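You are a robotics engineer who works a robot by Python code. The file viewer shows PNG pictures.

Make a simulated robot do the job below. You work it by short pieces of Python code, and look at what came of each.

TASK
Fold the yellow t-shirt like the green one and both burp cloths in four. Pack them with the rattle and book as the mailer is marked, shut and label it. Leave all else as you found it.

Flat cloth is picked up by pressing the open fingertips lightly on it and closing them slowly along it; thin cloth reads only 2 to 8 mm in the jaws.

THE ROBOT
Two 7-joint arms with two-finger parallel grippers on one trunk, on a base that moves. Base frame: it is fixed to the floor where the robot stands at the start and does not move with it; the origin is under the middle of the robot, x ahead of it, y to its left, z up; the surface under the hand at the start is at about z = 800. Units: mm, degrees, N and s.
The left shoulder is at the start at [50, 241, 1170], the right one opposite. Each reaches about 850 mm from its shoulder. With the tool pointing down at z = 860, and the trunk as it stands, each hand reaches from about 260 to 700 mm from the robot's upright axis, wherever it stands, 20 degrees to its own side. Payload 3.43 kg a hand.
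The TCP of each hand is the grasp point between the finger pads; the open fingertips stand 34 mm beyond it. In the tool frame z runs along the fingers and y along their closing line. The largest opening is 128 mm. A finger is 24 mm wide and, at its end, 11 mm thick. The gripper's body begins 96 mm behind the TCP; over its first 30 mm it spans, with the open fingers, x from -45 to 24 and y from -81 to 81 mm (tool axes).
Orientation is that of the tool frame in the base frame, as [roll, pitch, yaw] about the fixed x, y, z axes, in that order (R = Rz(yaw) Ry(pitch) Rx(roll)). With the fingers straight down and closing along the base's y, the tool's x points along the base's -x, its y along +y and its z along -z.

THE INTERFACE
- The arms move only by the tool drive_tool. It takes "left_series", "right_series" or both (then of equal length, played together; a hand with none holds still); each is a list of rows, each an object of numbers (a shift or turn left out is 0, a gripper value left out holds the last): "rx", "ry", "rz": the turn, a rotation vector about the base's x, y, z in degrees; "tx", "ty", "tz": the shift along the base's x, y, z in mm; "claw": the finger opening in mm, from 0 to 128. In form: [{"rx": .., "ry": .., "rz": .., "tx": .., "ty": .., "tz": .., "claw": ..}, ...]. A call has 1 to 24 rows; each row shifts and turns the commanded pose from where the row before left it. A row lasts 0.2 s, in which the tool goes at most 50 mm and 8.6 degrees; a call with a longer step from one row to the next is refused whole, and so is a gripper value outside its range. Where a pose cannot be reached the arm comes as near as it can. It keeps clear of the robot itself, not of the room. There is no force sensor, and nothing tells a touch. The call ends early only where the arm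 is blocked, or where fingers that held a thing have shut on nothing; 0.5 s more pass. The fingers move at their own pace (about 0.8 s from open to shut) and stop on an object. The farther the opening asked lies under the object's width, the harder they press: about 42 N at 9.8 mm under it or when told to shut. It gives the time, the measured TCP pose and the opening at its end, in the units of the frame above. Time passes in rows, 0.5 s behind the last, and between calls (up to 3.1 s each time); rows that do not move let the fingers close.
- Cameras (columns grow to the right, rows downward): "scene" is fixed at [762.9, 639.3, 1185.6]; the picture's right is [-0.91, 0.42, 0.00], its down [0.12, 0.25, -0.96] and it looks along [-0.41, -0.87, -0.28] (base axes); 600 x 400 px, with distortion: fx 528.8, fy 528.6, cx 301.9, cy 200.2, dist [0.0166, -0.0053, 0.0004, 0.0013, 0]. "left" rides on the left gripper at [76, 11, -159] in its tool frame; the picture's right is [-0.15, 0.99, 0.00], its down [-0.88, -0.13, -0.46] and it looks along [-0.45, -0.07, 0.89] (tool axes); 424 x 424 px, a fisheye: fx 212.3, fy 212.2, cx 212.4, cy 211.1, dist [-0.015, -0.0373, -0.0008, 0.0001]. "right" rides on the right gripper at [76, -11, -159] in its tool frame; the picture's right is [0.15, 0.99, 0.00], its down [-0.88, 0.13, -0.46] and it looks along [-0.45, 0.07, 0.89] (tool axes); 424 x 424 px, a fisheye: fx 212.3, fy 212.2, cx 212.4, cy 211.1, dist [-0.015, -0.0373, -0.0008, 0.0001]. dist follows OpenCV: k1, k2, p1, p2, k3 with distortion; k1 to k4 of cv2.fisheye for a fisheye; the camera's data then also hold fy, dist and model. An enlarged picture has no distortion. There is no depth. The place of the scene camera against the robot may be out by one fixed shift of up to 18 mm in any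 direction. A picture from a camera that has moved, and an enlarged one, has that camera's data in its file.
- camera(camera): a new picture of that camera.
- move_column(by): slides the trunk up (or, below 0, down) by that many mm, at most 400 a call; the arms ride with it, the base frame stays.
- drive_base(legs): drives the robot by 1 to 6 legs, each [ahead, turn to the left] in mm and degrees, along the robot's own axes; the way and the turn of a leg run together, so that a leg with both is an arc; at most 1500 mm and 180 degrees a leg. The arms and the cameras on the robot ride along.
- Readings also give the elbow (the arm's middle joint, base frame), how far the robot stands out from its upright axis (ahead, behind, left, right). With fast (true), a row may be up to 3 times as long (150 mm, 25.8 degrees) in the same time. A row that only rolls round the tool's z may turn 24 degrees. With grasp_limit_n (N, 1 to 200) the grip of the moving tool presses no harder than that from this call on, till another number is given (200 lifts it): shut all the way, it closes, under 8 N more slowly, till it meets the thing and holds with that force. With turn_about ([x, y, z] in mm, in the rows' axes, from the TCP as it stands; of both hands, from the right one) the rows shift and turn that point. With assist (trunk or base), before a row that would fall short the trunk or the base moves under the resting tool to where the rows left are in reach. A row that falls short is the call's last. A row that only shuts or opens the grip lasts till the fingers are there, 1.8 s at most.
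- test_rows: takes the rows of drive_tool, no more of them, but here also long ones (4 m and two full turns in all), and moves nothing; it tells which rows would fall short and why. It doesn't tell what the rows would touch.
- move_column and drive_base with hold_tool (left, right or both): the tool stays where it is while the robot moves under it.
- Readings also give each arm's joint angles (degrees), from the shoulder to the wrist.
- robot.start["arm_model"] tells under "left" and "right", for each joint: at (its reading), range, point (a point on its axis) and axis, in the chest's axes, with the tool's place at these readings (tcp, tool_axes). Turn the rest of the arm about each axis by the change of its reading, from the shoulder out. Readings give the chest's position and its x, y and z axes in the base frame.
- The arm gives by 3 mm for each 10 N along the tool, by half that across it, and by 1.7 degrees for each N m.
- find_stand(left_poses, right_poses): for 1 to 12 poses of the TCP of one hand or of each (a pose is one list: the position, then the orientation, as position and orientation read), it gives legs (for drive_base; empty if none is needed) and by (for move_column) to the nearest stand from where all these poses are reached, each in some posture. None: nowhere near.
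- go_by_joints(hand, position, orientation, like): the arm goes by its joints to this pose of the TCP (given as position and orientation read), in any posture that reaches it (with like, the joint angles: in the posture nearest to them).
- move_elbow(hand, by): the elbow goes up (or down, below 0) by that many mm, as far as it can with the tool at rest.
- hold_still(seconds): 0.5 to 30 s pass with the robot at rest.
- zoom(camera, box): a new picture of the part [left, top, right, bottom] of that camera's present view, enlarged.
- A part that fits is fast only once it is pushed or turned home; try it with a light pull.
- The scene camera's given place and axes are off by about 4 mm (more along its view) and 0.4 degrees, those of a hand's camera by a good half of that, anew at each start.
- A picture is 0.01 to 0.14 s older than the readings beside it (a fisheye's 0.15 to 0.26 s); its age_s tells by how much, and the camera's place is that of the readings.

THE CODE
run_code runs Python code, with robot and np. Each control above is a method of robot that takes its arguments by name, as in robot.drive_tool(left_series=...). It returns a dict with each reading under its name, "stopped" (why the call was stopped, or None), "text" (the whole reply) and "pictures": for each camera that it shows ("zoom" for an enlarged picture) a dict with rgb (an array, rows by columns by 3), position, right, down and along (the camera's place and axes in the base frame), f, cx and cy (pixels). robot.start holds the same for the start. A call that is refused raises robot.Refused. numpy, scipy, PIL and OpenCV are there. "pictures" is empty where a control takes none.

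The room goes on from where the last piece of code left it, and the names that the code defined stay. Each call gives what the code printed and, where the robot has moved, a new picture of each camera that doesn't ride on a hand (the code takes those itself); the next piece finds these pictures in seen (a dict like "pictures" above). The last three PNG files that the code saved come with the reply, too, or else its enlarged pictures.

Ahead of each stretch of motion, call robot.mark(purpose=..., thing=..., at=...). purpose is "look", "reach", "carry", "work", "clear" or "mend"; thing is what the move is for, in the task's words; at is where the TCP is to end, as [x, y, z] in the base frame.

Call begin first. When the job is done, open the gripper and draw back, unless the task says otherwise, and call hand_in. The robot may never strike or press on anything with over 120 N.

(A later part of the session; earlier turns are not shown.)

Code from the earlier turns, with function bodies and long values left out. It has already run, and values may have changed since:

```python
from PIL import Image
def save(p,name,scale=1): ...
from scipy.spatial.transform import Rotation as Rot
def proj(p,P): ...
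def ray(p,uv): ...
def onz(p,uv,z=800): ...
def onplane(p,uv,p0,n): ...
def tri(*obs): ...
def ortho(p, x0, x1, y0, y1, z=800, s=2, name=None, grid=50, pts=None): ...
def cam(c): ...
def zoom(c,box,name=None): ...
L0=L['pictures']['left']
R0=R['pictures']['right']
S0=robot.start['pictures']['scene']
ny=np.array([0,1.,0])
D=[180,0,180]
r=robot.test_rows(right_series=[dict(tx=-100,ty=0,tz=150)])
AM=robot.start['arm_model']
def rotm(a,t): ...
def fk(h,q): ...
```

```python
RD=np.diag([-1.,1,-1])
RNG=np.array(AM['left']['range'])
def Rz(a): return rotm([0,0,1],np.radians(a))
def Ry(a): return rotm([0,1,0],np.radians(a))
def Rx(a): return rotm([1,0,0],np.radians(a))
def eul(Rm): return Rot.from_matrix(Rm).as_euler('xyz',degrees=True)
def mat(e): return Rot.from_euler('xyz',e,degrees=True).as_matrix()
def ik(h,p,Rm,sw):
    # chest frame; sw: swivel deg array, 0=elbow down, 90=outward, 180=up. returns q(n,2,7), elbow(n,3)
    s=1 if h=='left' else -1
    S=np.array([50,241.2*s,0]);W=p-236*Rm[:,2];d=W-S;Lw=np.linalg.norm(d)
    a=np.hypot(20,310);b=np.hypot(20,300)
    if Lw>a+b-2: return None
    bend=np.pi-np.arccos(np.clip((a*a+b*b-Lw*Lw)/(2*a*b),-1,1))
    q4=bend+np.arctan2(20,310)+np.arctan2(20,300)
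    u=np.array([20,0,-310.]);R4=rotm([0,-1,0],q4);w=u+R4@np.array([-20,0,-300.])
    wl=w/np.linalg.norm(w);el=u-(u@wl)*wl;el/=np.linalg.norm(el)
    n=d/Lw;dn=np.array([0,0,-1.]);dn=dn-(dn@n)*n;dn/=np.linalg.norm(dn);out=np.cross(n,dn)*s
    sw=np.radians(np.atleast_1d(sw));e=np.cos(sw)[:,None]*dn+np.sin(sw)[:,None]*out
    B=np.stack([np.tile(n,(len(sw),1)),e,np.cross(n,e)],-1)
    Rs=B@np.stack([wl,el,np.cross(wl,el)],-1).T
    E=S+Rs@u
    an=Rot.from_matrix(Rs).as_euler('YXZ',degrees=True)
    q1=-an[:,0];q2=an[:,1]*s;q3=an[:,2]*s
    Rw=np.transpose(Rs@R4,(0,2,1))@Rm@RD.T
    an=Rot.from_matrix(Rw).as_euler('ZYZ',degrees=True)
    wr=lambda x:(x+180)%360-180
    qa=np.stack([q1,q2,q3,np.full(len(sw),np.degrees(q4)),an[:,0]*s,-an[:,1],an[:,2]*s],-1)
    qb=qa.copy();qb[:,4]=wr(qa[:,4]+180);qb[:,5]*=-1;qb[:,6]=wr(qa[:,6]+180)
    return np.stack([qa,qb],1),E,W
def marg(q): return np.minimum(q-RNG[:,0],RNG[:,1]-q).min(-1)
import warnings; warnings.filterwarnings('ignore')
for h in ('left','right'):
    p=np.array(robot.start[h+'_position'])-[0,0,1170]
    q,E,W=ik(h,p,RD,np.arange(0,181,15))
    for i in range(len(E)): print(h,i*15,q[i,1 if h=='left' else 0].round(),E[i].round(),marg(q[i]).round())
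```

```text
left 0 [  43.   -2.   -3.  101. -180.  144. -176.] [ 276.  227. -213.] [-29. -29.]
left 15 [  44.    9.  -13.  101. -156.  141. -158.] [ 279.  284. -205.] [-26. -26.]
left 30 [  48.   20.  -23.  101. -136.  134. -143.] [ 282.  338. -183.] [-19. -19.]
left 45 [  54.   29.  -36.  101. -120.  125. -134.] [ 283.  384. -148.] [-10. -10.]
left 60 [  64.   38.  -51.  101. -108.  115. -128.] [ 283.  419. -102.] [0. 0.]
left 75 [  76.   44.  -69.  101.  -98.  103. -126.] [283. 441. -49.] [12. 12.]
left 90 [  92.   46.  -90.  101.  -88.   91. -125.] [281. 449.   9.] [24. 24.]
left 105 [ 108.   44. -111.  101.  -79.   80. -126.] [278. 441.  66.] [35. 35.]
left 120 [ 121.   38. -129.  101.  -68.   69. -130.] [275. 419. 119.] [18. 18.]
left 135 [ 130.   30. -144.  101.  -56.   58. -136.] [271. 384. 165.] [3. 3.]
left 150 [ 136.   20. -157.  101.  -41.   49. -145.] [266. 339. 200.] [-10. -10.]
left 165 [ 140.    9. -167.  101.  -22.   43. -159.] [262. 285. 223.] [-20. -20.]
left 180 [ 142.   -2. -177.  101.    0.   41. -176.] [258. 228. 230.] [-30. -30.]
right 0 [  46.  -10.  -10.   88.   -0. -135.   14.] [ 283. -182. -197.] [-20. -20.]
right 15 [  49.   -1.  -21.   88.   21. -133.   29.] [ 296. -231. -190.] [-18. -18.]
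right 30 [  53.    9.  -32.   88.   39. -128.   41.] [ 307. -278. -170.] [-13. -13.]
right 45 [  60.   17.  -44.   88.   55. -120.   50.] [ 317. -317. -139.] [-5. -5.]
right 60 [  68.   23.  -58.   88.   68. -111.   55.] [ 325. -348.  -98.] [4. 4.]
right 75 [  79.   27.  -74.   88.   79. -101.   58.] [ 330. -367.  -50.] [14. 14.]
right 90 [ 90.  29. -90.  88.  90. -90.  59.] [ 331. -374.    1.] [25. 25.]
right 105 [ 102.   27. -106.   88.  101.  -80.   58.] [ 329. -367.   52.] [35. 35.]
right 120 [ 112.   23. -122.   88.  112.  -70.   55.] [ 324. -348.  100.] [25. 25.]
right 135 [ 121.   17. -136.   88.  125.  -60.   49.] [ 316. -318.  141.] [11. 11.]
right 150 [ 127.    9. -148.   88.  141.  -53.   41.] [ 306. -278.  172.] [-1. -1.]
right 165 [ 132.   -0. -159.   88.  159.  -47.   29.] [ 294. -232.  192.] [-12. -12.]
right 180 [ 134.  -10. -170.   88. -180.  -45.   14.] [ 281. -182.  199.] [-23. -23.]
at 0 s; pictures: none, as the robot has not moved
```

```python
SW=np.arange(0,151,5)
def tochest(st,p,Rm):
    Q=Rz(st[2]);return Q.T@(np.array(p,float)-[st[0],st[1],st[3]]),Q.T@Rm
def segd(a,b,c,d,n=12):
    t=np.linspace(0,1,n)[:,None];A=a+(b-a)*t;B=c+(d-c)*t
    return np.linalg.norm(A[:,None]-B[None],axis=-1).min()
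def feas(h,st,p,Rm,cfg=None,wall=True,m=4):
    pc,Rc=tochest(st,p,Rm);r=ik(h,pc,Rc,SW)
    if r is None: return []
    q,E,W=r;Q=Rz(st[2]);Ew=E@Q.T+[st[0],st[1],st[3]]
    mg=marg(q); 
    q6=q.copy();q6[...,6]=0;q6[...,4]=0
    mg=marg(q6).max(1) if cfg is None else mg[:,cfg]
    ok=mg>m
    if wall: ok&=(Ew[:,1]<890-90)&(Ew[:,1]>-410+80)
    for i in np.where(ok)[0]:
        t=np.linspace(0,1,8)[:,None];F=E[i]+(W-E[i])*t
        if ((F[:,0]<170+55)&(abs(F[:,1])<190)).any(): ok[i]=False
    return list(SW[ok])
poses={'right':[(550,400,832),(550,505,950),(550,610,840),(330,705,832),(330,650,885),(330,590,840),(640,520,835),(490,520,980),(330,520,850),(465,60,900),(465,-115,850),(465,-115,1050)],
'left':[(330,450,832),(330,505,885),(330,565,840),(550,760,832),(550,650,950),(550,545,840),(640,635,835),(490,635,980),(330,635,850)]}
res=[]
for x in (40,70,100):
  for y in range(340,541,30):
    for hd in (0,10,20,30):
      for z in (1170,1230):
        st=(x,y,hd,z);f=[len(feas(h,st,p,RD)) for h in poses for p in poses[h]]
        res.append((sum(k==0 for k in f),-sum(min(k,5) for k in f),st,f))
res.sort(key=lambda r:r[:2])
for r in res[:25]: print(r)
```

```text
(2, -91, (70, 370, 30, 1230), [20, 18, 29, 7, 19, 22, 29, 17, 22, 4, 7, 0, 19, 20, 10, 29, 25, 19, 0, 20, 2])
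(2, -90, (70, 400, 30, 1230), [18, 16, 29, 19, 20, 22, 28, 17, 22, 4, 8, 0, 18, 20, 8, 29, 25, 11, 0, 11, 1])
(2, -89, (40, 460, 20, 1170), [17, 16, 25, 18, 19, 20, 29, 16, 19, 4, 8, 0, 16, 14, 5, 7, 12, 20, 0, 4, 1])
(2, -88, (70, 400, 30, 1170), [15, 16, 22, 19, 20, 20, 22, 16, 19, 2, 4, 0, 17, 19, 6, 29, 21, 16, 0, 9, 2])
(2, -87, (40, 490, 20, 1170), [16, 16, 22, 19, 19, 20, 25, 16, 19, 3, 9, 0, 13, 13, 5, 6, 8, 8, 0, 3, 1])
(2, -87, (70, 370, 30, 1170), [17, 16, 26, 10, 18, 21, 25, 17, 19, 2, 4, 0, 18, 19, 8, 29, 22, 22, 0, 18, 1])
(2, -87, (70, 430, 30, 1170), [14, 14, 21, 20, 19, 20, 20, 15, 19, 2, 5, 0, 15, 19, 6, 16, 21, 3, 0, 6, 2])
(2, -87, (70, 490, 20, 1230), [18, 16, 29, 19, 20, 22, 28, 16, 20, 6, 15, 0, 14, 12, 5, 5, 4, 17, 0, 2, 1])
(2, -86, (40, 490, 10, 1230), [23, 19, 27, 13, 18, 21, 29, 19, 22, 9, 24, 3, 19, 15, 5, 5, 2, 27, 0, 1, 0])
(2, -86, (70, 490, 10, 1230), [22, 19, 27, 11, 17, 20, 29, 18, 21, 9, 19, 1, 19, 14, 6, 4, 1, 28, 29, 0, 0])
(2, -86, (70, 520, 10, 1230), [20, 18, 29, 16, 18, 21, 29, 18, 20, 8, 23, 2, 16, 14, 6, 3, 0, 27, 28, 1, 0])
(2, -85, (40, 490, 20, 1230), [20, 16, 29, 21, 21, 21, 29, 16, 19, 7, 20, 1, 15, 14, 5, 6, 11, 0, 0, 3, 1])
(2, -83, (40, 520, 10, 1230), [22, 18, 29, 18, 19, 23, 29, 17, 20, 10, 25, 3, 17, 13, 6, 3, 1, 25, 0, 1, 0])
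(2, -83, (70, 430, 10, 1230), [23, 21, 17, 0, 9, 18, 28, 19, 20, 9, 14, 1, 21, 14, 4, 7, 2, 29, 29, 1, 0])
(2, -83, (70, 460, 10, 1230), [22, 19, 25, 0, 14, 19, 29, 19, 21, 9, 15, 1, 19, 15, 5, 5, 1, 29, 29, 1, 0])
(2, -83, (70, 460, 20, 1170), [17, 16, 23, 17, 18, 20, 24, 17, 19, 3, 6, 0, 16, 14, 5, 1, 5, 24, 0, 3, 1])
(2, -82, (40, 520, 20, 1230), [19, 16, 29, 22, 21, 21, 28, 15, 18, 7, 20, 1, 10, 11, 3, 4, 11, 0, 0, 2, 2])
(3, -90, (40, 430, 20, 1230), [21, 18, 29, 11, 20, 23, 29, 18, 22, 7, 13, 0, 20, 21, 6, 15, 23, 23, 0, 5, 0])
(3, -89, (40, 430, 20, 1170), [17, 17, 29, 13, 18, 21, 29, 17, 19, 4, 7, 0, 18, 16, 6, 11, 21, 25, 0, 5, 0])
(3, -89, (40, 460, 20, 1230), [20, 18, 29, 19, 20, 23, 29, 17, 21, 7, 14, 0, 18, 17, 6, 9, 14, 15, 0, 4, 0])
(3, -89, (70, 430, 20, 1230), [20, 18, 29, 8, 17, 21, 29, 18, 22, 6, 11, 0, 18, 15, 5, 9, 8, 26, 0, 4, 0])
(3, -88, (70, 460, 20, 1230), [20, 17, 29, 17, 19, 22, 29, 17, 21, 6, 12, 0, 17, 13, 6, 7, 6, 23, 0, 3, 0])
(3, -86, (70, 430, 20, 1170), [17, 17, 25, 10, 17, 19, 27, 17, 19, 3, 6, 0, 17, 13, 6, 4, 6, 26, 0, 4, 0])
(3, -86, (100, 400, 20, 1230), [20, 19, 27, 0, 14, 19, 29, 18, 20, 5, 9, 0, 20, 15, 3, 9, 7, 29, 29, 3, 0])
(3, -85, (40, 430, 30, 1170), [15, 15, 22, 21, 19, 20, 22, 15, 19, 2, 5, 0, 14, 18, 6, 28, 22, 0, 0, 16, 3])
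at 0 s; pictures: none, as the robot has not moved
```

```python
ST=dict(robot.start)
def upd(r,show=True):
    global ST
    ST.update({k:v for k,v in r.items() if k not in('pictures',)})
    if show:
        print('stopped:',r.get('stopped'),'t',r.get('t'))
        for h in('left','right'):
            print(h[0].upper(),ST[h+'_position'],ST[h+'_orientation'],'w',ST[h+'_width'],'E',ST[h+'_elbow'],'q',np.round(ST[h+'_joint angles']).astype(int).tolist())
        print('base',ST['robot x, y, heading'],'chest',ST['chest position'],'out',ST['stands out'])
    return r
robot.mark(purpose='reach',thing='yellow t-shirt',at=[550,400,900])
upd(robot.move_column(by=60))
r=upd(robot.drive_base(legs=[[-110,0],[0,42]]))
print(r['text'])
L1=cam('left');R1=cam('right');save(L1,'l.png',2);save(R1,'r.png',2)
```

```text
stopped: None t 1.3
L [469.9, 215.0, 1009.6] [-180.0, -0.1, 180.0] w 128.0 E [282.0, 447.0, 1210.0] q [84, 45, -80, 100, -93, 97, -125]
R [501.8, -126.1, 995.2] [180.0, 0.0, 180.0] w 128.0 E [322.0, -336.0, 1112.0] q [64, 21, -52, 88, 62, -115, 53]
base [-2.5, 0.9, -0.1] chest [0.3, 0.1, 1229.3] out [550.0, 280.0, 510.0, 410.0]
stopped: None t 4.7
L [102.9, 471.2, 1010.1] [-180.0, 0.0, -138.7] w 128.0 E [-191.0, 522.0, 1210.0] q [84, 45, -80, 100, -93, 97, -125]
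R [351.4, 235.7, 996.1] [-180.0, 0.0, -138.8] w 128.0 E [355.0, -40.0, 1112.0] q [64, 21, -52, 88, 62, -115, 53]
base [-107.5, 2.3, 41.3] chest [-108.6, 0.1, 1229.3] out [550.0, 280.0, 510.0, 410.0]
t: 4.7
left_position: [102.9, 471.2, 1010.1]
left_orientation: [-180.0, 0.0, -138.7]
left_width: 128.0
left_joint angles: [84.4, 45.2, -79.6, 100.5, -92.7, 97.0, -125.1]
left_elbow: [-191.0, 522.0, 1210.0]
right_position: [351.4, 235.7, 996.1]
right_orientation: [-180.0, 0.0, -138.8]
right_width: 128.0
right_joint angles: [64.4, 20.6, -51.7, 88.2, 62.5, -115.2, 53.2]
right_elbow: [355.0, -40.0, 1112.0]
trunk travel left (down, up): [-401.0, 1.0]
robot x, y, heading: [-107.5, 2.3, 41.3]
stands out: [550.0, 280.0, 510.0, 410.0]
chest position: [-108.6, 0.1, 1229.3]
chest axes: [[0.7522, 0.6589, 0.0], [-0.6589, 0.7522, -0.0002], [-0.0001, 0.0001, 1.0]]
at 5 s; pictures: scene, l.png, r.png
```

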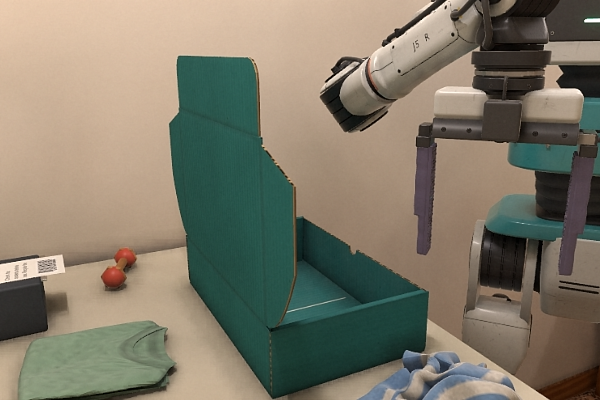

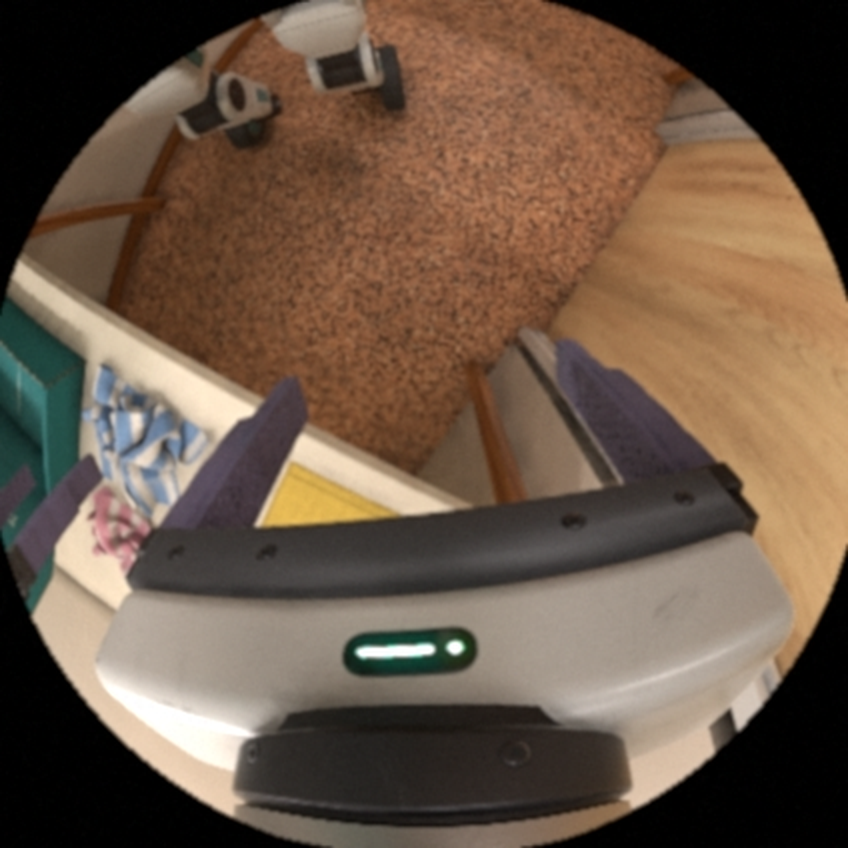

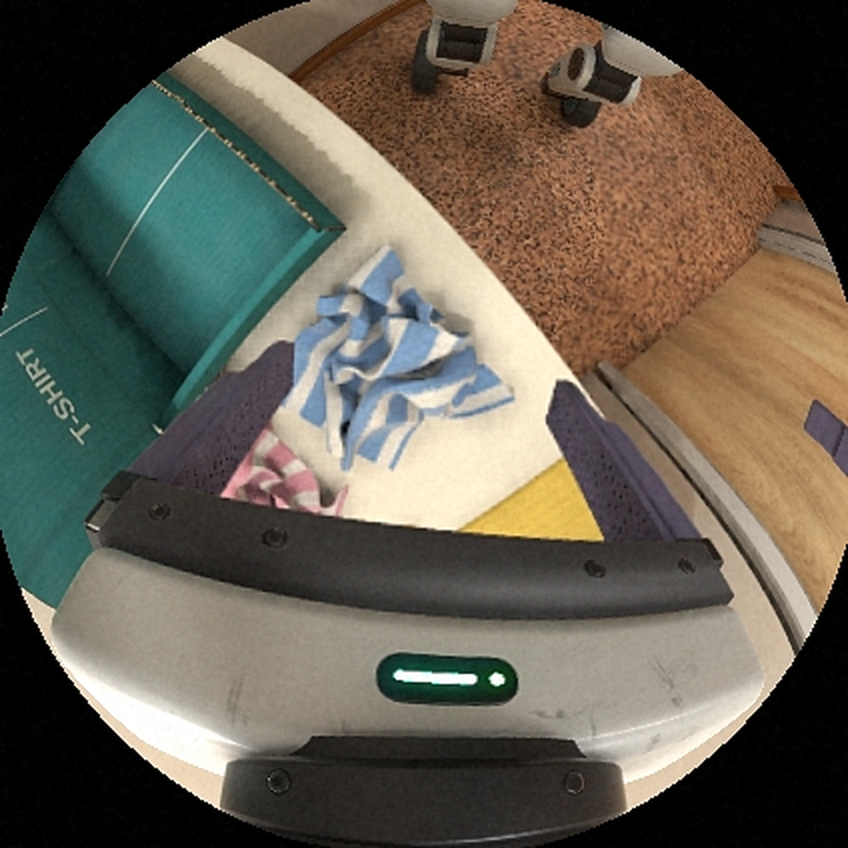

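```python
ortho(L1,-900,700,-600,1100,z=0,s=0.6,name='a.png',grid=100)
zb=zoom('left',[330,300,410,400],'b.png')
zc=zoom('left',[0,200,110,340],'c.png')
print(onz(L1,(667/2,147/2),0),onz(L1,(550/2,335/2),0),onz(L1,(420/2,468/2),0),onz(L1,(470/2,365/2),0))
print(onz(R1,(762/2,248/2),0),onz(R1,(620/2,370/2),0))
print(tri((L1,(667/2,147/2)),(R1,(762/2,248/2))))
```

```text
[-642.30942468  858.20537323    0.        ] [102.22524679 902.02845135   0.        ] [691.40177168 828.72493768   0.        ] [311.54767671 759.33365246   0.        ]
[-660.39370588  868.22769643    0.        ] [101.41082967 880.4884568    0.        ]
(array([-616.6,  839.5,   48.9]), array([2.7, 2.7]))
at 5 s; pictures: a.png, b.png, c.png
```

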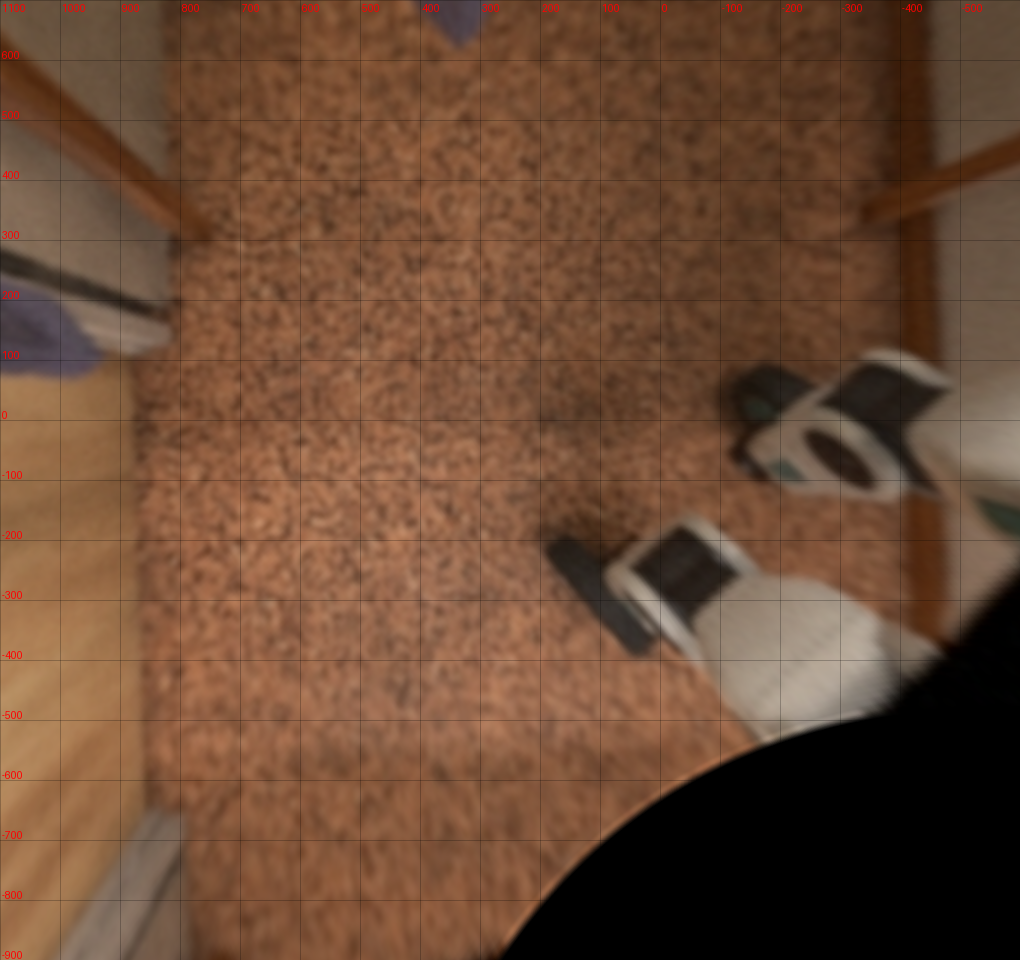

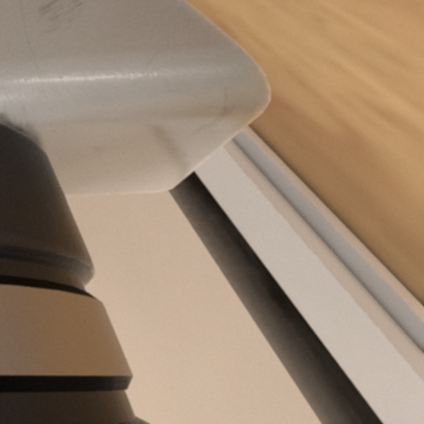

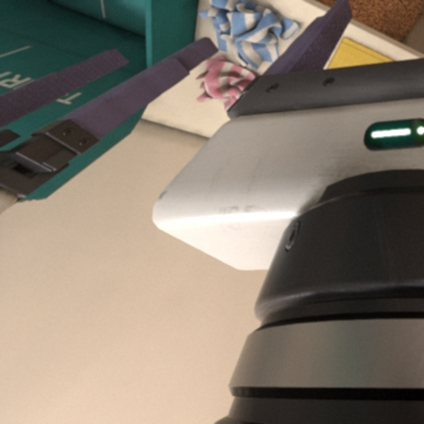

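```python
ortho(L1,200,1000,-100,900,z=800,s=1,name='a.png',grid=100)
ortho(R1,250,750,0,600,z=800,s=2,name='b.png',grid=50)
ortho(L0,500,1000,300,950,z=800,s=1.5,name='c.png',grid=50)
```

```text
at 5 s; pictures: a.png, b.png, c.png
```

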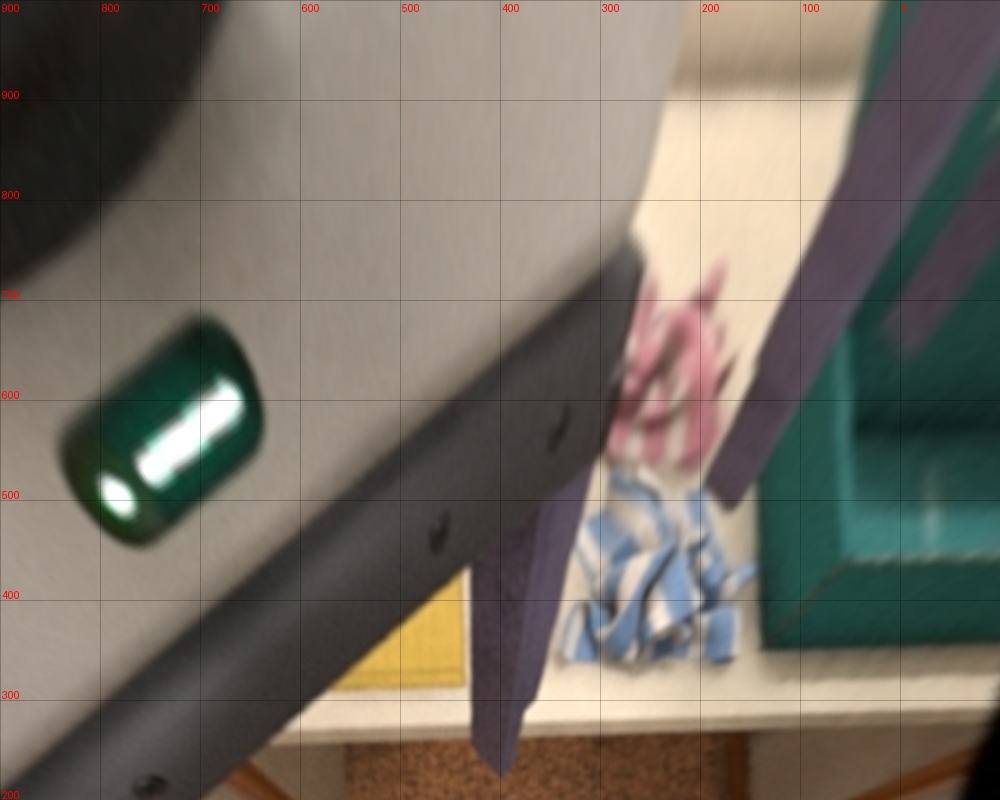

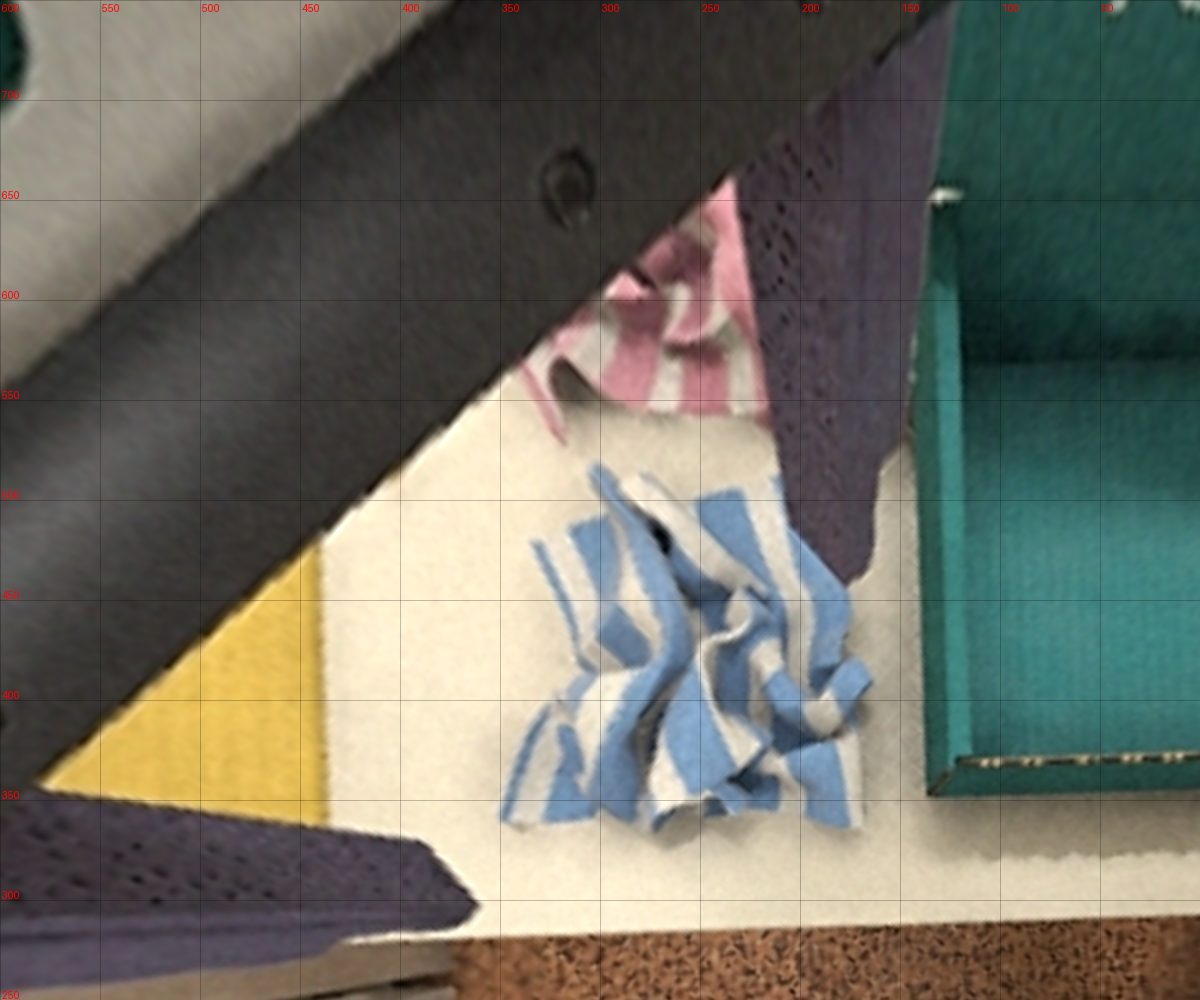

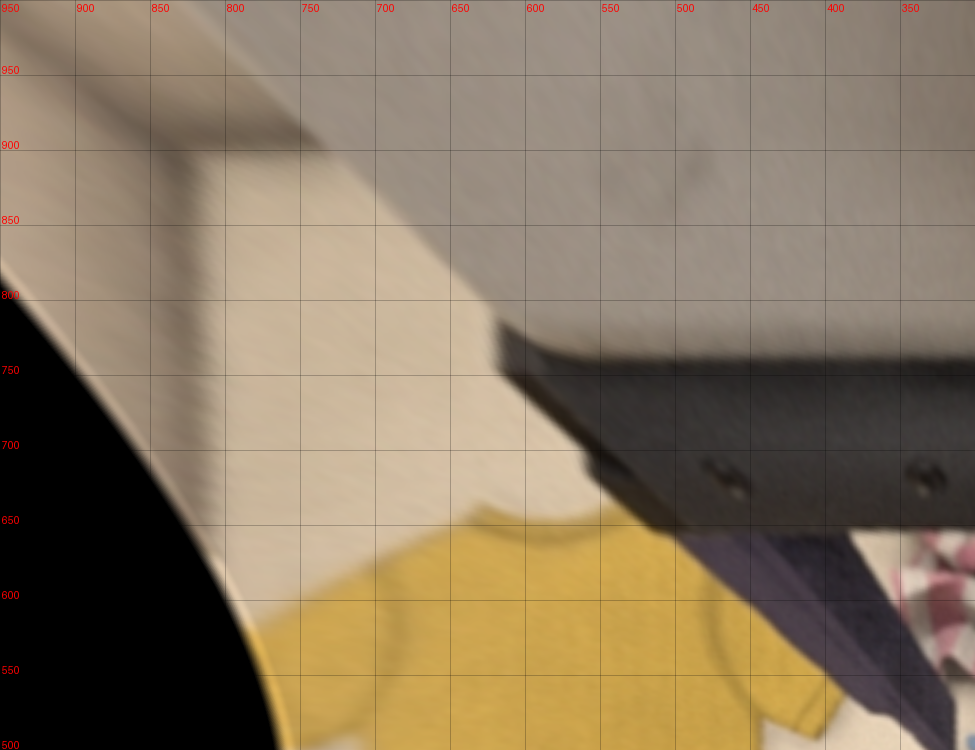

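```python
S1=seen['scene']
za=zoom('scene',[440,100,600,400],'a.png')
Image.fromarray(S0['rgb'][100:400,420:600]).resize((540,900),Image.LANCZOS).save('b.png')
def inrobot(p,st):
    Q=Rz(st[2]);d=dict(p)
    d['position']=Q.T@(np.array(p['position'])-[st[0],st[1],0])
    for k in('right','down','along'): d[k]=Q.T@np.array(p[k])
    return d
A0=inrobot(S0,(0,0,0));A1=inrobot(S1,(-108.6,0.1,41.2))
print(A1['position'])
# outline rays in robot frame
for nm,p,uv in [('hip0',A0,(461,243)),('hip1',A1,(486,222)),('thigh0',A0,(448,300)),('thigh1',A1,(463,320)),('torso0',A0,(447,160)),('torso1',A1,(508,150))]:
    print(nm,[onplane(p,uv,[xx,0,0],np.array([1.,0,0])).round().tolist() for xx in (0,50,100,150)])
```

```text
[1076.76389601  -93.10425473 1185.6       ]
hip0 [[0.0, -188.0, 780.0], [50.0, -134.0, 807.0], [100.0, -79.0, 833.0], [150.0, -25.0, 860.0]]
hip1 [[0.0, -164.0, 847.0], [50.0, -161.0, 863.0], [100.0, -157.0, 879.0], [150.0, -154.0, 894.0]]
thigh0 [[0.0, -213.0, 633.0], [50.0, -157.0, 669.0], [100.0, -101.0, 706.0], [150.0, -46.0, 742.0]]
thigh1 [[0.0, -191.0, 621.0], [50.0, -186.0, 648.0], [100.0, -181.0, 674.0], [150.0, -177.0, 700.0]]
torso0 [[0.0, -253.0, 950.0], [50.0, -194.0, 965.0], [100.0, -136.0, 981.0], [150.0, -77.0, 996.0]]
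torso1 [[0.0, -138.0, 996.0], [50.0, -136.0, 1005.0], [100.0, -134.0, 1014.0], [150.0, -131.0, 1022.0]]
at 5 s; pictures: a.png, b.png
```

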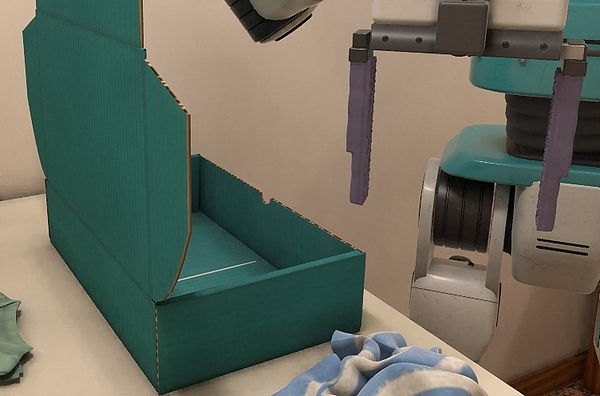

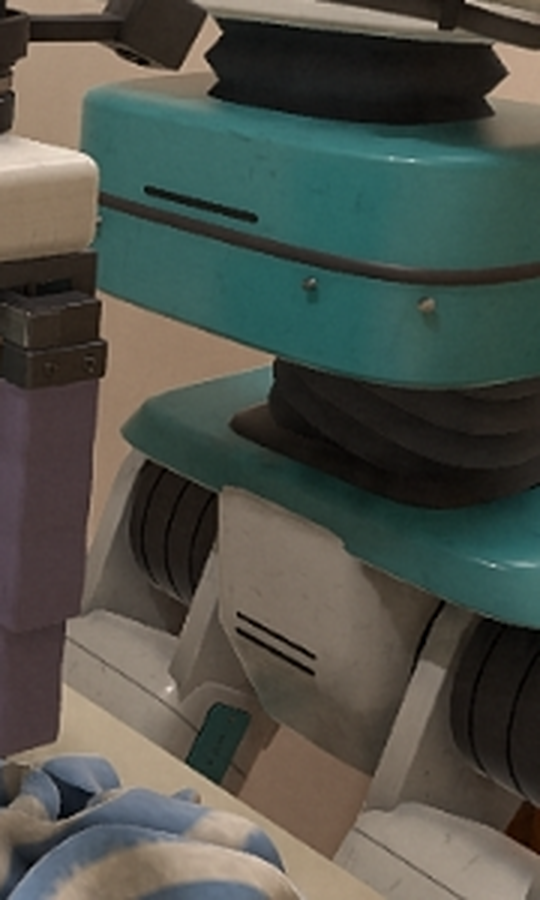

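```python
def stand():
    c=ST['chest position'];a=np.array(ST['chest axes'][0]);return (c[0],c[1],np.degrees(np.arctan2(a[1],a[0])),c[2])
def TR(yaw,tilt=0,side=0):
    # yaw: heading of the side away from the camera; tilt>0: fingers point toward that heading; side>0: fingers point to its left
    return Rz(yaw)@Ry(-tilt)@Rx(side)@RD
def show_ik(h,p,Rm,st=None,sws=range(0,151,15)):
    st=st or stand();pc,Rc=tochest(st,p,Rm);r=ik(h,pc,Rc,np.array(list(sws)))
    if r is None: print('unreachable');return
    q,E,W=r;Ew=E@Rz(st[2]).T+[st[0],st[1],st[3]]
    for i,s in enumerate(sws):
        k=0 if q[i,0,5]<0 else 1
        print(s,q[i,k].round().astype(int),'m',marg(q[i,k]).round(),'E',Ew[i].round())
st=stand();print(st)
pr=np.array([260,-100,0.]);pw=Rz(st[2])@pr+[st[0],st[1],970]
Rw=TR(st[2]-42)
show_ik('left',pw,Rw);print(pw,eul(Rw))
```

```text
(-108.6, 0.1, np.float64(41.217187500086986), 1229.3)
0 [  20  -29  -53  105    0 -141   16] m -26.0 E [-44. 157. 987.]
15 [  31  -23  -58  105   23 -138   35] m -23.0 E [-26. 214. 995.]
30 [  42  -17  -63  105   42 -132   49] m -17.0 E [  -8.  267. 1018.]
45 [  53  -12  -70  105   57 -122   59] m -7.0 E [   8.  312. 1055.]
60 [  64   -9  -77  105   68 -112   65] m 3.0 E [  21.  346. 1102.]
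75 [  76   -7  -85  105   78 -100   69] m 15.0 E [  31.  367. 1158.]
90 [ 88  -7 -93 105  87 -88  70] m 16.0 E [  37.  373. 1217.]
105 [ 100   -8 -101  105   96  -76   70] m 15.0 E [  38.  365. 1277.]
120 [ 111  -11 -108  105  106  -64   67] m 12.0 E [  34.  342. 1332.]
135 [ 122  -15 -115  105  118  -53   62] m 8.0 E [  26.  306. 1380.]
150 [ 133  -21 -121  105  133  -43   53] m 2.0 E [  14.  260. 1416.]
[152.8680073   96.19620784 970.        ] [180.          0.        179.2171875]
at 5 s; pictures: none, as the robot has not moved
```

```python
pr=np.array([255,-120,0.]);pw=Rz(st[2])@pr+[st[0],st[1],935]
show_ik('left',pw,Rw,sws=[40,50,55,60])
pc,Rc=tochest(st,pw,Rw);q,E,W=ik('left',pc,Rc,[52]);k=0 if q[0,0,5]<0 else 1
print(E)
robot.mark(purpose='reach',thing='yellow t-shirt',at=[330,450,935])
try:
    r=upd(robot.go_by_joints(hand='left',position=pw.round(1).tolist(),orientation=eul(Rw).round(1).tolist(),like=q[0,k].round(1).tolist()))
except robot.Refused as e: print('refused',e)
```

```text
40 [  47  -14  -72  101   48 -120   54] m -5.0 E [  -2.  287. 1030.]
50 [  54  -12  -77  101   56 -114   60] m 1.0 E [  10.  311. 1058.]
55 [  58  -12  -79  101   60 -111   62] m 4.0 E [  16.  322. 1073.]
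60 [  62  -11  -82  101   64 -108   64] m 7.0 E [  22.  331. 1089.]
[[ 299.02287247  157.35604768 -165.70395484]]
stopped: None t 9.8
L [162.3, 77.9, 934.7] [-180.0, 0.0, 179.2] w 128.0 E [30.0, 343.0, 1119.1] q [68, -10, -86, 101, 70, -101, 66]
R [351.5, 235.7, 995.9] [-180.0, 0.0, -138.8] w 128.0 E [355.0, -40.0, 1113.0] q [64, 21, -52, 88, 62, -115, 53]
base [-107.5, 2.3, 41.3] chest [-108.4, 0.0, 1230.0] out [550.0, 280.0, 300.0, 410.0]
at 10 s; pictures: scene
```

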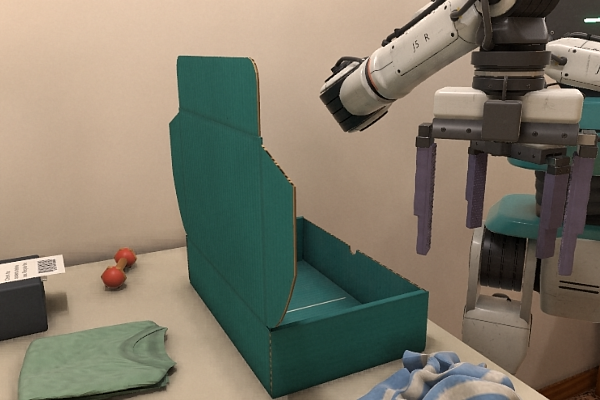

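```python
robot.mark(purpose='reach',thing='yellow t-shirt',at=[340,460,935])
r=upd(robot.drive_base(legs=[[60,33.7],[166,0],[201,-33]]))
L2=cam('left');R2=cam('right');save(L2,'l.png',2);save(R2,'r.png',2)
ortho(R2,250,920,150,850,z=800,s=1.5,name='a.png',grid=50)
```

```text
stopped: None t 14.7
L [336.6, 462.4, 935.1] [-180.0, 0.0, -179.8] w 128.0 E [200.0, 725.0, 1119.0] q [68, -10, -86, 101, 70, -101, 66]
R [522.8, 623.2, 995.7] [-180.0, 0.0, -137.8] w 128.0 E [530.0, 347.0, 1113.0] q [64, 21, -52, 88, 62, -115, 53]
base [65.3, 380.3, 42.2] chest [67.0, 379.5, 1230.0] out [550.0, 280.0, 300.0, 410.0]
at 15 s; pictures: scene, l.png, r.png, a.png
```

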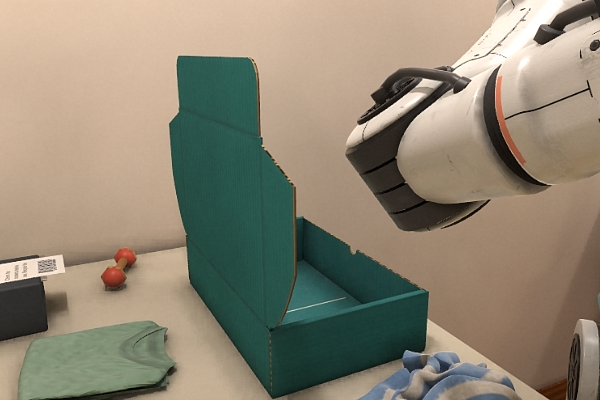

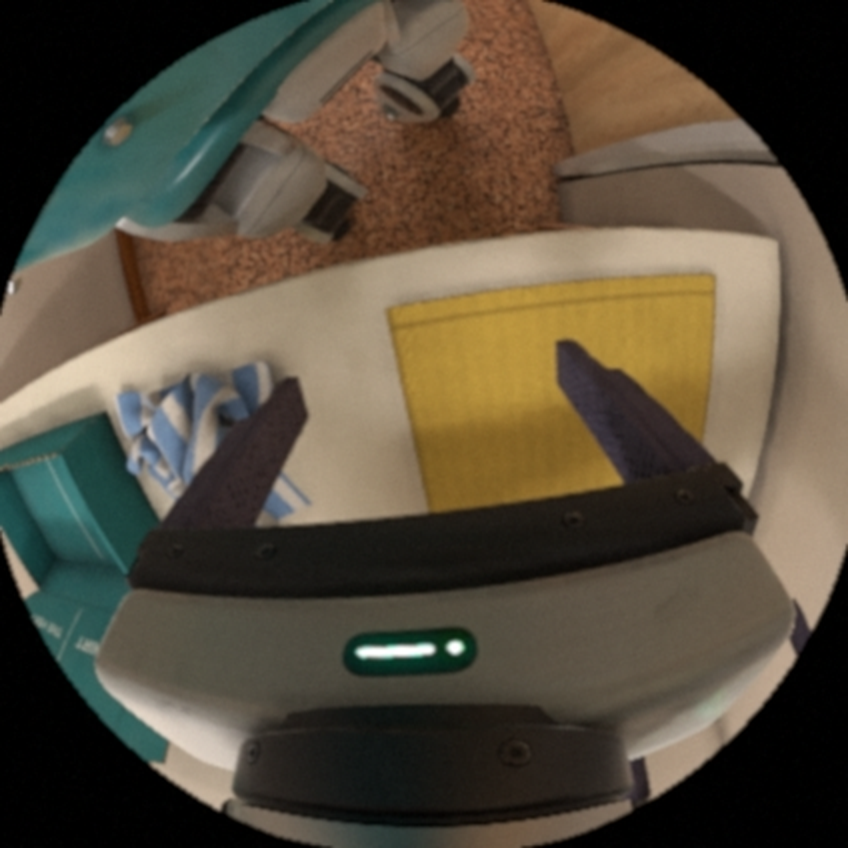

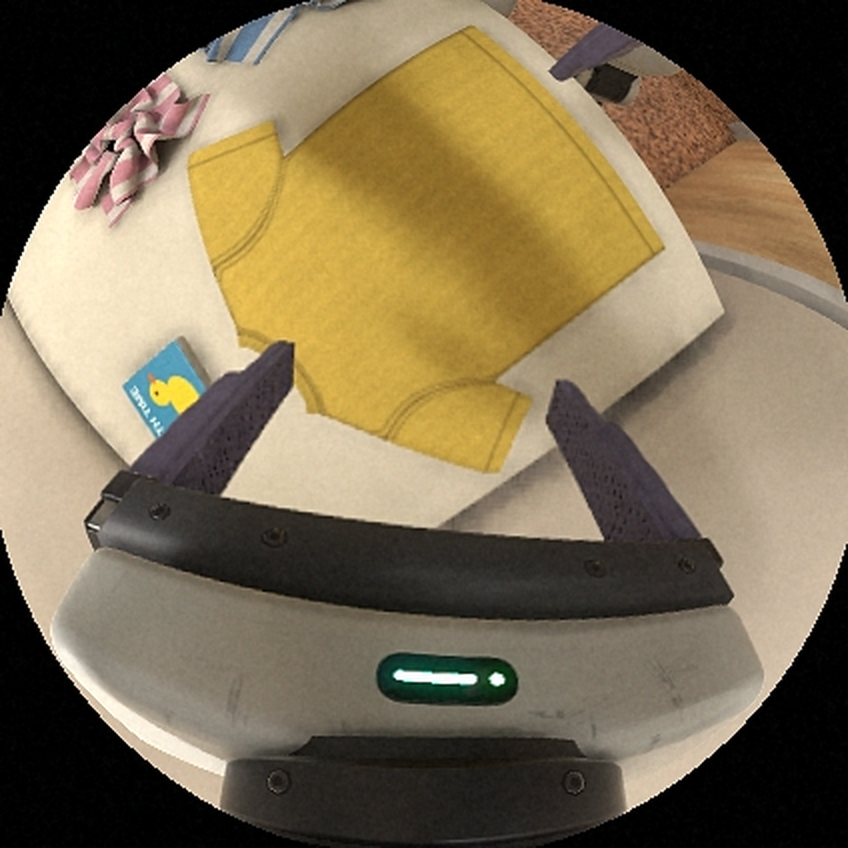

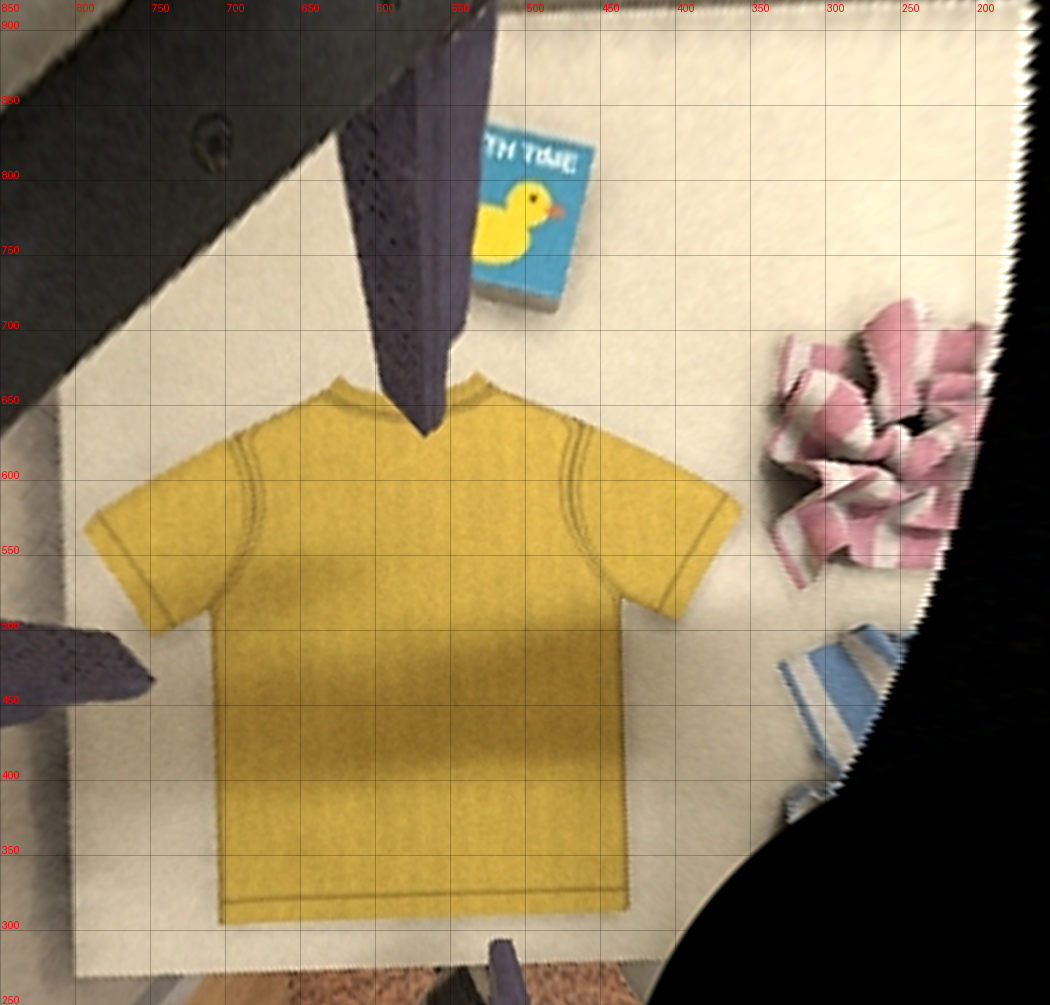

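```python
print('hemR',tri((L2,(388/2,308/2)),(R2,(470/2,26/2)),(L0,(673/2,131/2))))
print('hemL',tri((L2,(714/2,274/2)),(R2,(664/2,249/2))))
print('table corner',tri((L2,(778/2,240/2)),(R2,(723/2,312/2))))
za=zoom('right',[80,40,170,130],'a.png')
zb=zoom('left',[170,125,240,195],'b.png')
zc=zoom('right',[300,90,370,160],'c.png')
```

```text
hemR (array([317.5, 436.5, 805.4]), array([2.2, 2.1, 0.5]))
hemL (array([307.6, 702.5, 804.4]), array([0.7, 0.7]))
table corner (array([269.4, 800.8, 799.6]), array([0.6, 0.6]))
at 15 s; pictures: a.png, b.png, c.png
```

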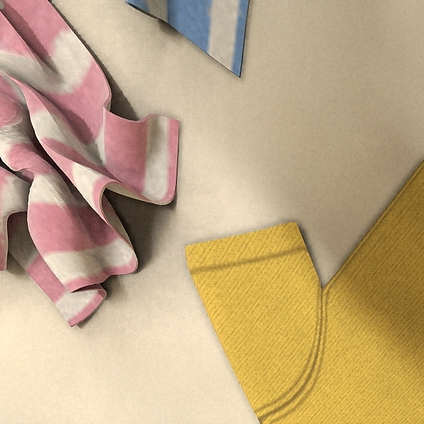

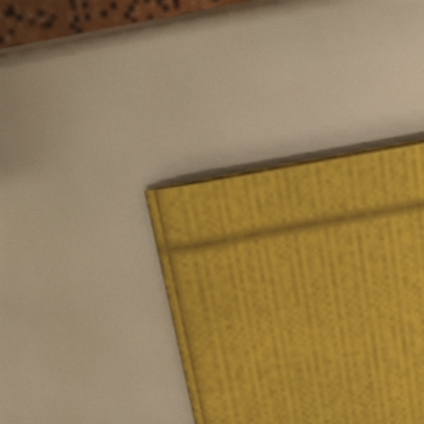

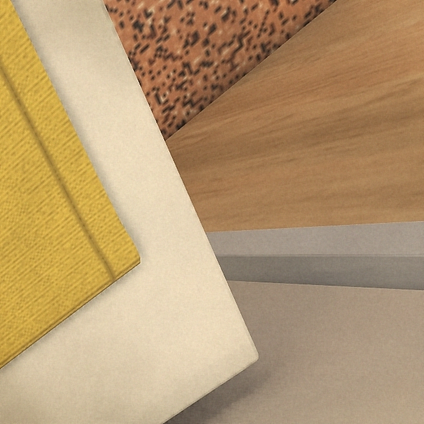

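```python
from scipy.interpolate import PchipInterpolator, CubicSpline
from scipy.spatial.transform import Slerp
print('flap',[onplane(S0,(296,187),[0,yy,0],ny).round().tolist() for yy in (180,200,220,230)])
print('flap',[onplane(S0,(296,277),[0,yy,0],ny).round().tolist() for yy in (180,200,220,230)])
CMD={}
def sync(hs=('left','right')):
    for h in hs: CMD[h]=[np.array(ST[h+'_position'],float),mat(ST[h+'_orientation']),float(ST[h+'_width'])]
sync()
def ang(A,B): return np.degrees(np.linalg.norm(Rot.from_matrix(B@A.T).as_rotvec()))
def plan(left=None,right=None,v=40,w=7.5,ease=True,n=None):
    K={h:[list(CMD[h])]+[list(k)+[None]*(3-len(k)) for k in ks] for h,ks in(('left',left),('right',right)) if ks}
    for h in K:
        for i in range(1,len(K[h])):
            for j in range(3):
                if K[h][i][j] is None: K[h][i][j]=K[h][i-1][j]
            K[h][i][0]=np.array(K[h][i][0],float)
    m=len(next(iter(K.values())));assert all(len(k)==m for k in K.values())
    vs=v if np.ndim(v) else [v]*(m-1)
    dt=[max(0.3,*[max(np.linalg.norm(K[h][i+1][0]-K[h][i][0])/vs[i],ang(K[h][i][1],K[h][i+1][1])/w) for h in K]) for i in range(m-1)]
    T=np.r_[0,np.cumsum(dt)]
    N=n or int(np.ceil(T[-1]+(1 if ease else 0)))
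    while True:
        wt=np.ones(N)
        if ease and N>2: wt[0]=wt[-1]=0.5
        t=np.minimum(np.cumsum(wt)/wt.sum()*T[-1],T[-1]);out={};ok=True
        for h in K:
            P=PchipInterpolator(T,np.array([k[0] for k in K[h]]))(t)
            Rs=Slerp(T,Rot.from_matrix([k[1] for k in K[h]]))(t).as_matrix()
            C=np.interp(t,T,[k[2] for k in K[h]])
            out[h]=list(zip(P,Rs,C))
            pp,Rp=K[h][0][:2]
            for p,Rm,c in out[h]:
                if np.linalg.norm(p-pp)>49.5 or ang(Rp,Rm)>8.5: ok=False
                pp,Rp=p,Rm
        if ok: return out
        N+=1
def torows(h,seq,start=None):
    pp,Rp,cp=start or CMD[h];rows=[]
    for p,Rm,c in seq:
        d=np.array(p,float)-pp;rv=np.degrees(Rot.from_matrix(Rm@Rp.T).as_rotvec())
        row=dict(tx=round(float(d[0]),3),ty=round(float(d[1]),3),tz=round(float(d[2]),3),rx=round(float(rv[0]),3),ry=round(float(rv[1]),3),rz=round(float(rv[2]),3))
        if c is not None and (abs(c-cp)>=3 or ((p is seq[-1][0]) and abs(c-cp)>0.5 and min(c,cp)>12)): row['claw']=round(float(np.clip(c,0,128)),1);cp=c
        rows.append(row);pp,Rp=np.array(p,float),Rm
    return rows,[pp,Rp,cp]
def test(out):
    kw={h+'_series':torows(h,out[h])[0] for h in out}
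    n=len(next(iter(kw.values())))
    if n>24:
        idx=np.unique(np.linspace(0,n-1,24).round().astype(int))
        kw={h+'_series':torows(h,[out[h][i] for i in idx])[0] for h in out}
    t=robot.test_rows(**kw)['text'];print(n,'rows:',t);return 'every row' in t
def run(out,show=True,**kw0):
    n=len(next(iter(out.values())))
    for a in range(0,n,24):
        kw=dict(kw0);new={}
        for h in out: kw[h+'_series'],new[h]=torows(h,out[h][a:a+24])
        r=robot.drive_tool(**kw);CMD.update(new);upd(r,show and (a+24>=n or r['stopped'] is not None))
        if r['stopped']: 
            print(r['text']);break
    if show:
        for h in out: print(h,'meas-cmd',(np.array(ST[h+'_position'])-CMD[h][0]).round(1),round(ang(CMD[h][1],mat(ST[h+'_orientation'])),1))
    return r
def go(left=None,right=None,v=40,w=7.5,ease=True,n=None,**kw):
    o=plan(left,right,v,w,ease,n)
    if not test(o): raise RuntimeError('not in reach')
    return run(o,**kw)
# shirt frame
SA=1.75;SO=np.array([311.5,569,0]);SU=Rz(SA)[:,0];SV=Rz(SA)[:,1]
def sh(u,v,z): return SO+u*SU+v*SV+[0,0,z]
for nm,uv in dict(hemR=(470,26),hemL=(664,249),cuffRlo=(274,121),cuffRhi=(188,153),armpR=(285,158),cuffLlo=(531,397),cuffLhi=(498,472),armpL=(499,381),neckR=(238,347),neckL=(311,412)).items():
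    P=onz(R2,np.array(uv)/2-0.25,804);print(nm,P.round(),((P-SO)@SU).round(),((P-SO)@SV).round())
show_ik('right',[562,396,836],TR(-30),sws=[15,30,45,60,75,90])
show_ik('left',[330,458,836],TR(2),sws=[15,30,45,60,75,90])
```

```text
flap [[556.0, 180.0, 1054.0], [565.0, 200.0, 1059.0], [574.0, 220.0, 1065.0], [578.0, 230.0, 1068.0]]
flap [[556.0, 180.0, 957.0], [565.0, 200.0, 967.0], [574.0, 220.0, 977.0], [578.0, 230.0, 982.0]]
hemR [317. 433. 804.] 2.0 -136.0
hemL [307. 703. 804.] -0.0 134.0
cuffRlo [505. 402. 804.] 189.0 -173.0
cuffRhi [580. 355. 804.] 261.0 -222.0
armpR [521. 439. 804.] 206.0 -136.0
cuffLlo [495. 743. 804.] 189.0 169.0
cuffLhi [566. 791. 804.] 261.0 215.0
armpL [510. 712. 804.] 202.0 136.0
neckR [671. 532. 804.] 358.0 -48.0
neckL [663. 625. 804.] 353.0 45.0
15 [   8   14    5  112   16 -121   73] m -6.0 E [363. 216. 936.]
30 [   8   27   -4  112   30 -116   87] m -1.0 E [400. 170. 957.]
45 [  10   39  -13  112   42 -108   98] m 7.0 E [439. 134. 992.]
60 [ 15  50 -26 112  53 -99 106] m 16.0 E [ 476.  110. 1038.]
75 [ 28  60 -45 112  61 -88 113] m 27.0 E [ 509.  101. 1091.]
90 [ 52  67 -75 112  68 -77 119] m 32.0 E [ 537.  106. 1148.]
15 [  21  -14  -67   96   16 -116   34] m -1.0 E [ 90. 599. 957.]
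30 [  32  -11  -75   96   30 -112   45] m 3.0 E [114. 645. 977.]
45 [  43   -9  -83   96   43 -105   54] m 10.0 E [ 140.  682. 1008.]
60 [ 54  -8 -92  96  54 -97  62] m 15.0 E [ 166.  709. 1049.]
75 [  65   -9 -100   96   65  -87   68] m 14.0 E [ 190.  723. 1097.]
90 [  75  -12 -109   96   74  -76   72] m 11.0 E [ 211.  723. 1149.]
at 15 s; pictures: none, as the robot has not moved
```

```python
gR=np.array([546,376,0])+22*np.array([.531,.847,0]); gL=sh(22,-114,0)
Z=lambda z:np.array([0,0,z],float)
robot.mark(purpose='reach',thing='yellow t-shirt',at=(gR+Z(836)).round().tolist())
o=plan(left=[(gL+Z(890),TR(2),50),(gL+Z(862),TR(2),28)],right=[(gR+[-3,25,900],TR(-22),45),(gR+Z(862),TR(-32),28)],v=36)
test(o)
k=7
r=run({h:o[h][:k] for h in o})
show_ik('right',CMD['right'][0],CMD['right'][1],sws=[30,45,60,75,90])
```

```text
11 rows: every row is in reach
stopped: None t 16.4
L [336.9, 456.5, 908.8] [-180.0, 0.0, -178.5] w 69.1 E [199.0, 722.0, 1114.0] q [68, -11, -90, 99, 69, -97, 68]
R [548.9, 463.8, 937.3] [179.7, -0.1, 173.7] w 65.3 E [556.0, 164.0, 1141.9] q [60, 56, -64, 114, 75, -97, 101]
base [65.6, 380.6, 42.2] chest [67.0, 379.8, 1229.1] out [480.0, 280.0, 300.0, 560.0]
left meas-cmd [-0.   0.3 -0. ] 0.1
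right meas-cmd [ 0.3 -0.7  0.9] 0.4
30 [  28   26  -15  113   40 -130   79] m -15.0 E [465. 240. 991.]
45 [  34   37  -26  113   54 -121   89] m -6.0 E [ 502.  204. 1029.]
60 [  43   48  -41  113   65 -110   96] m 5.0 E [ 532.  179. 1079.]
75 [ 58  55 -62 113  74 -98 101] m 17.0 E [ 555.  166. 1137.]
90 [ 80  58 -89 113  82 -85 103] m 30.0 E [ 567.  166. 1199.]
at 16 s; pictures: scene
```

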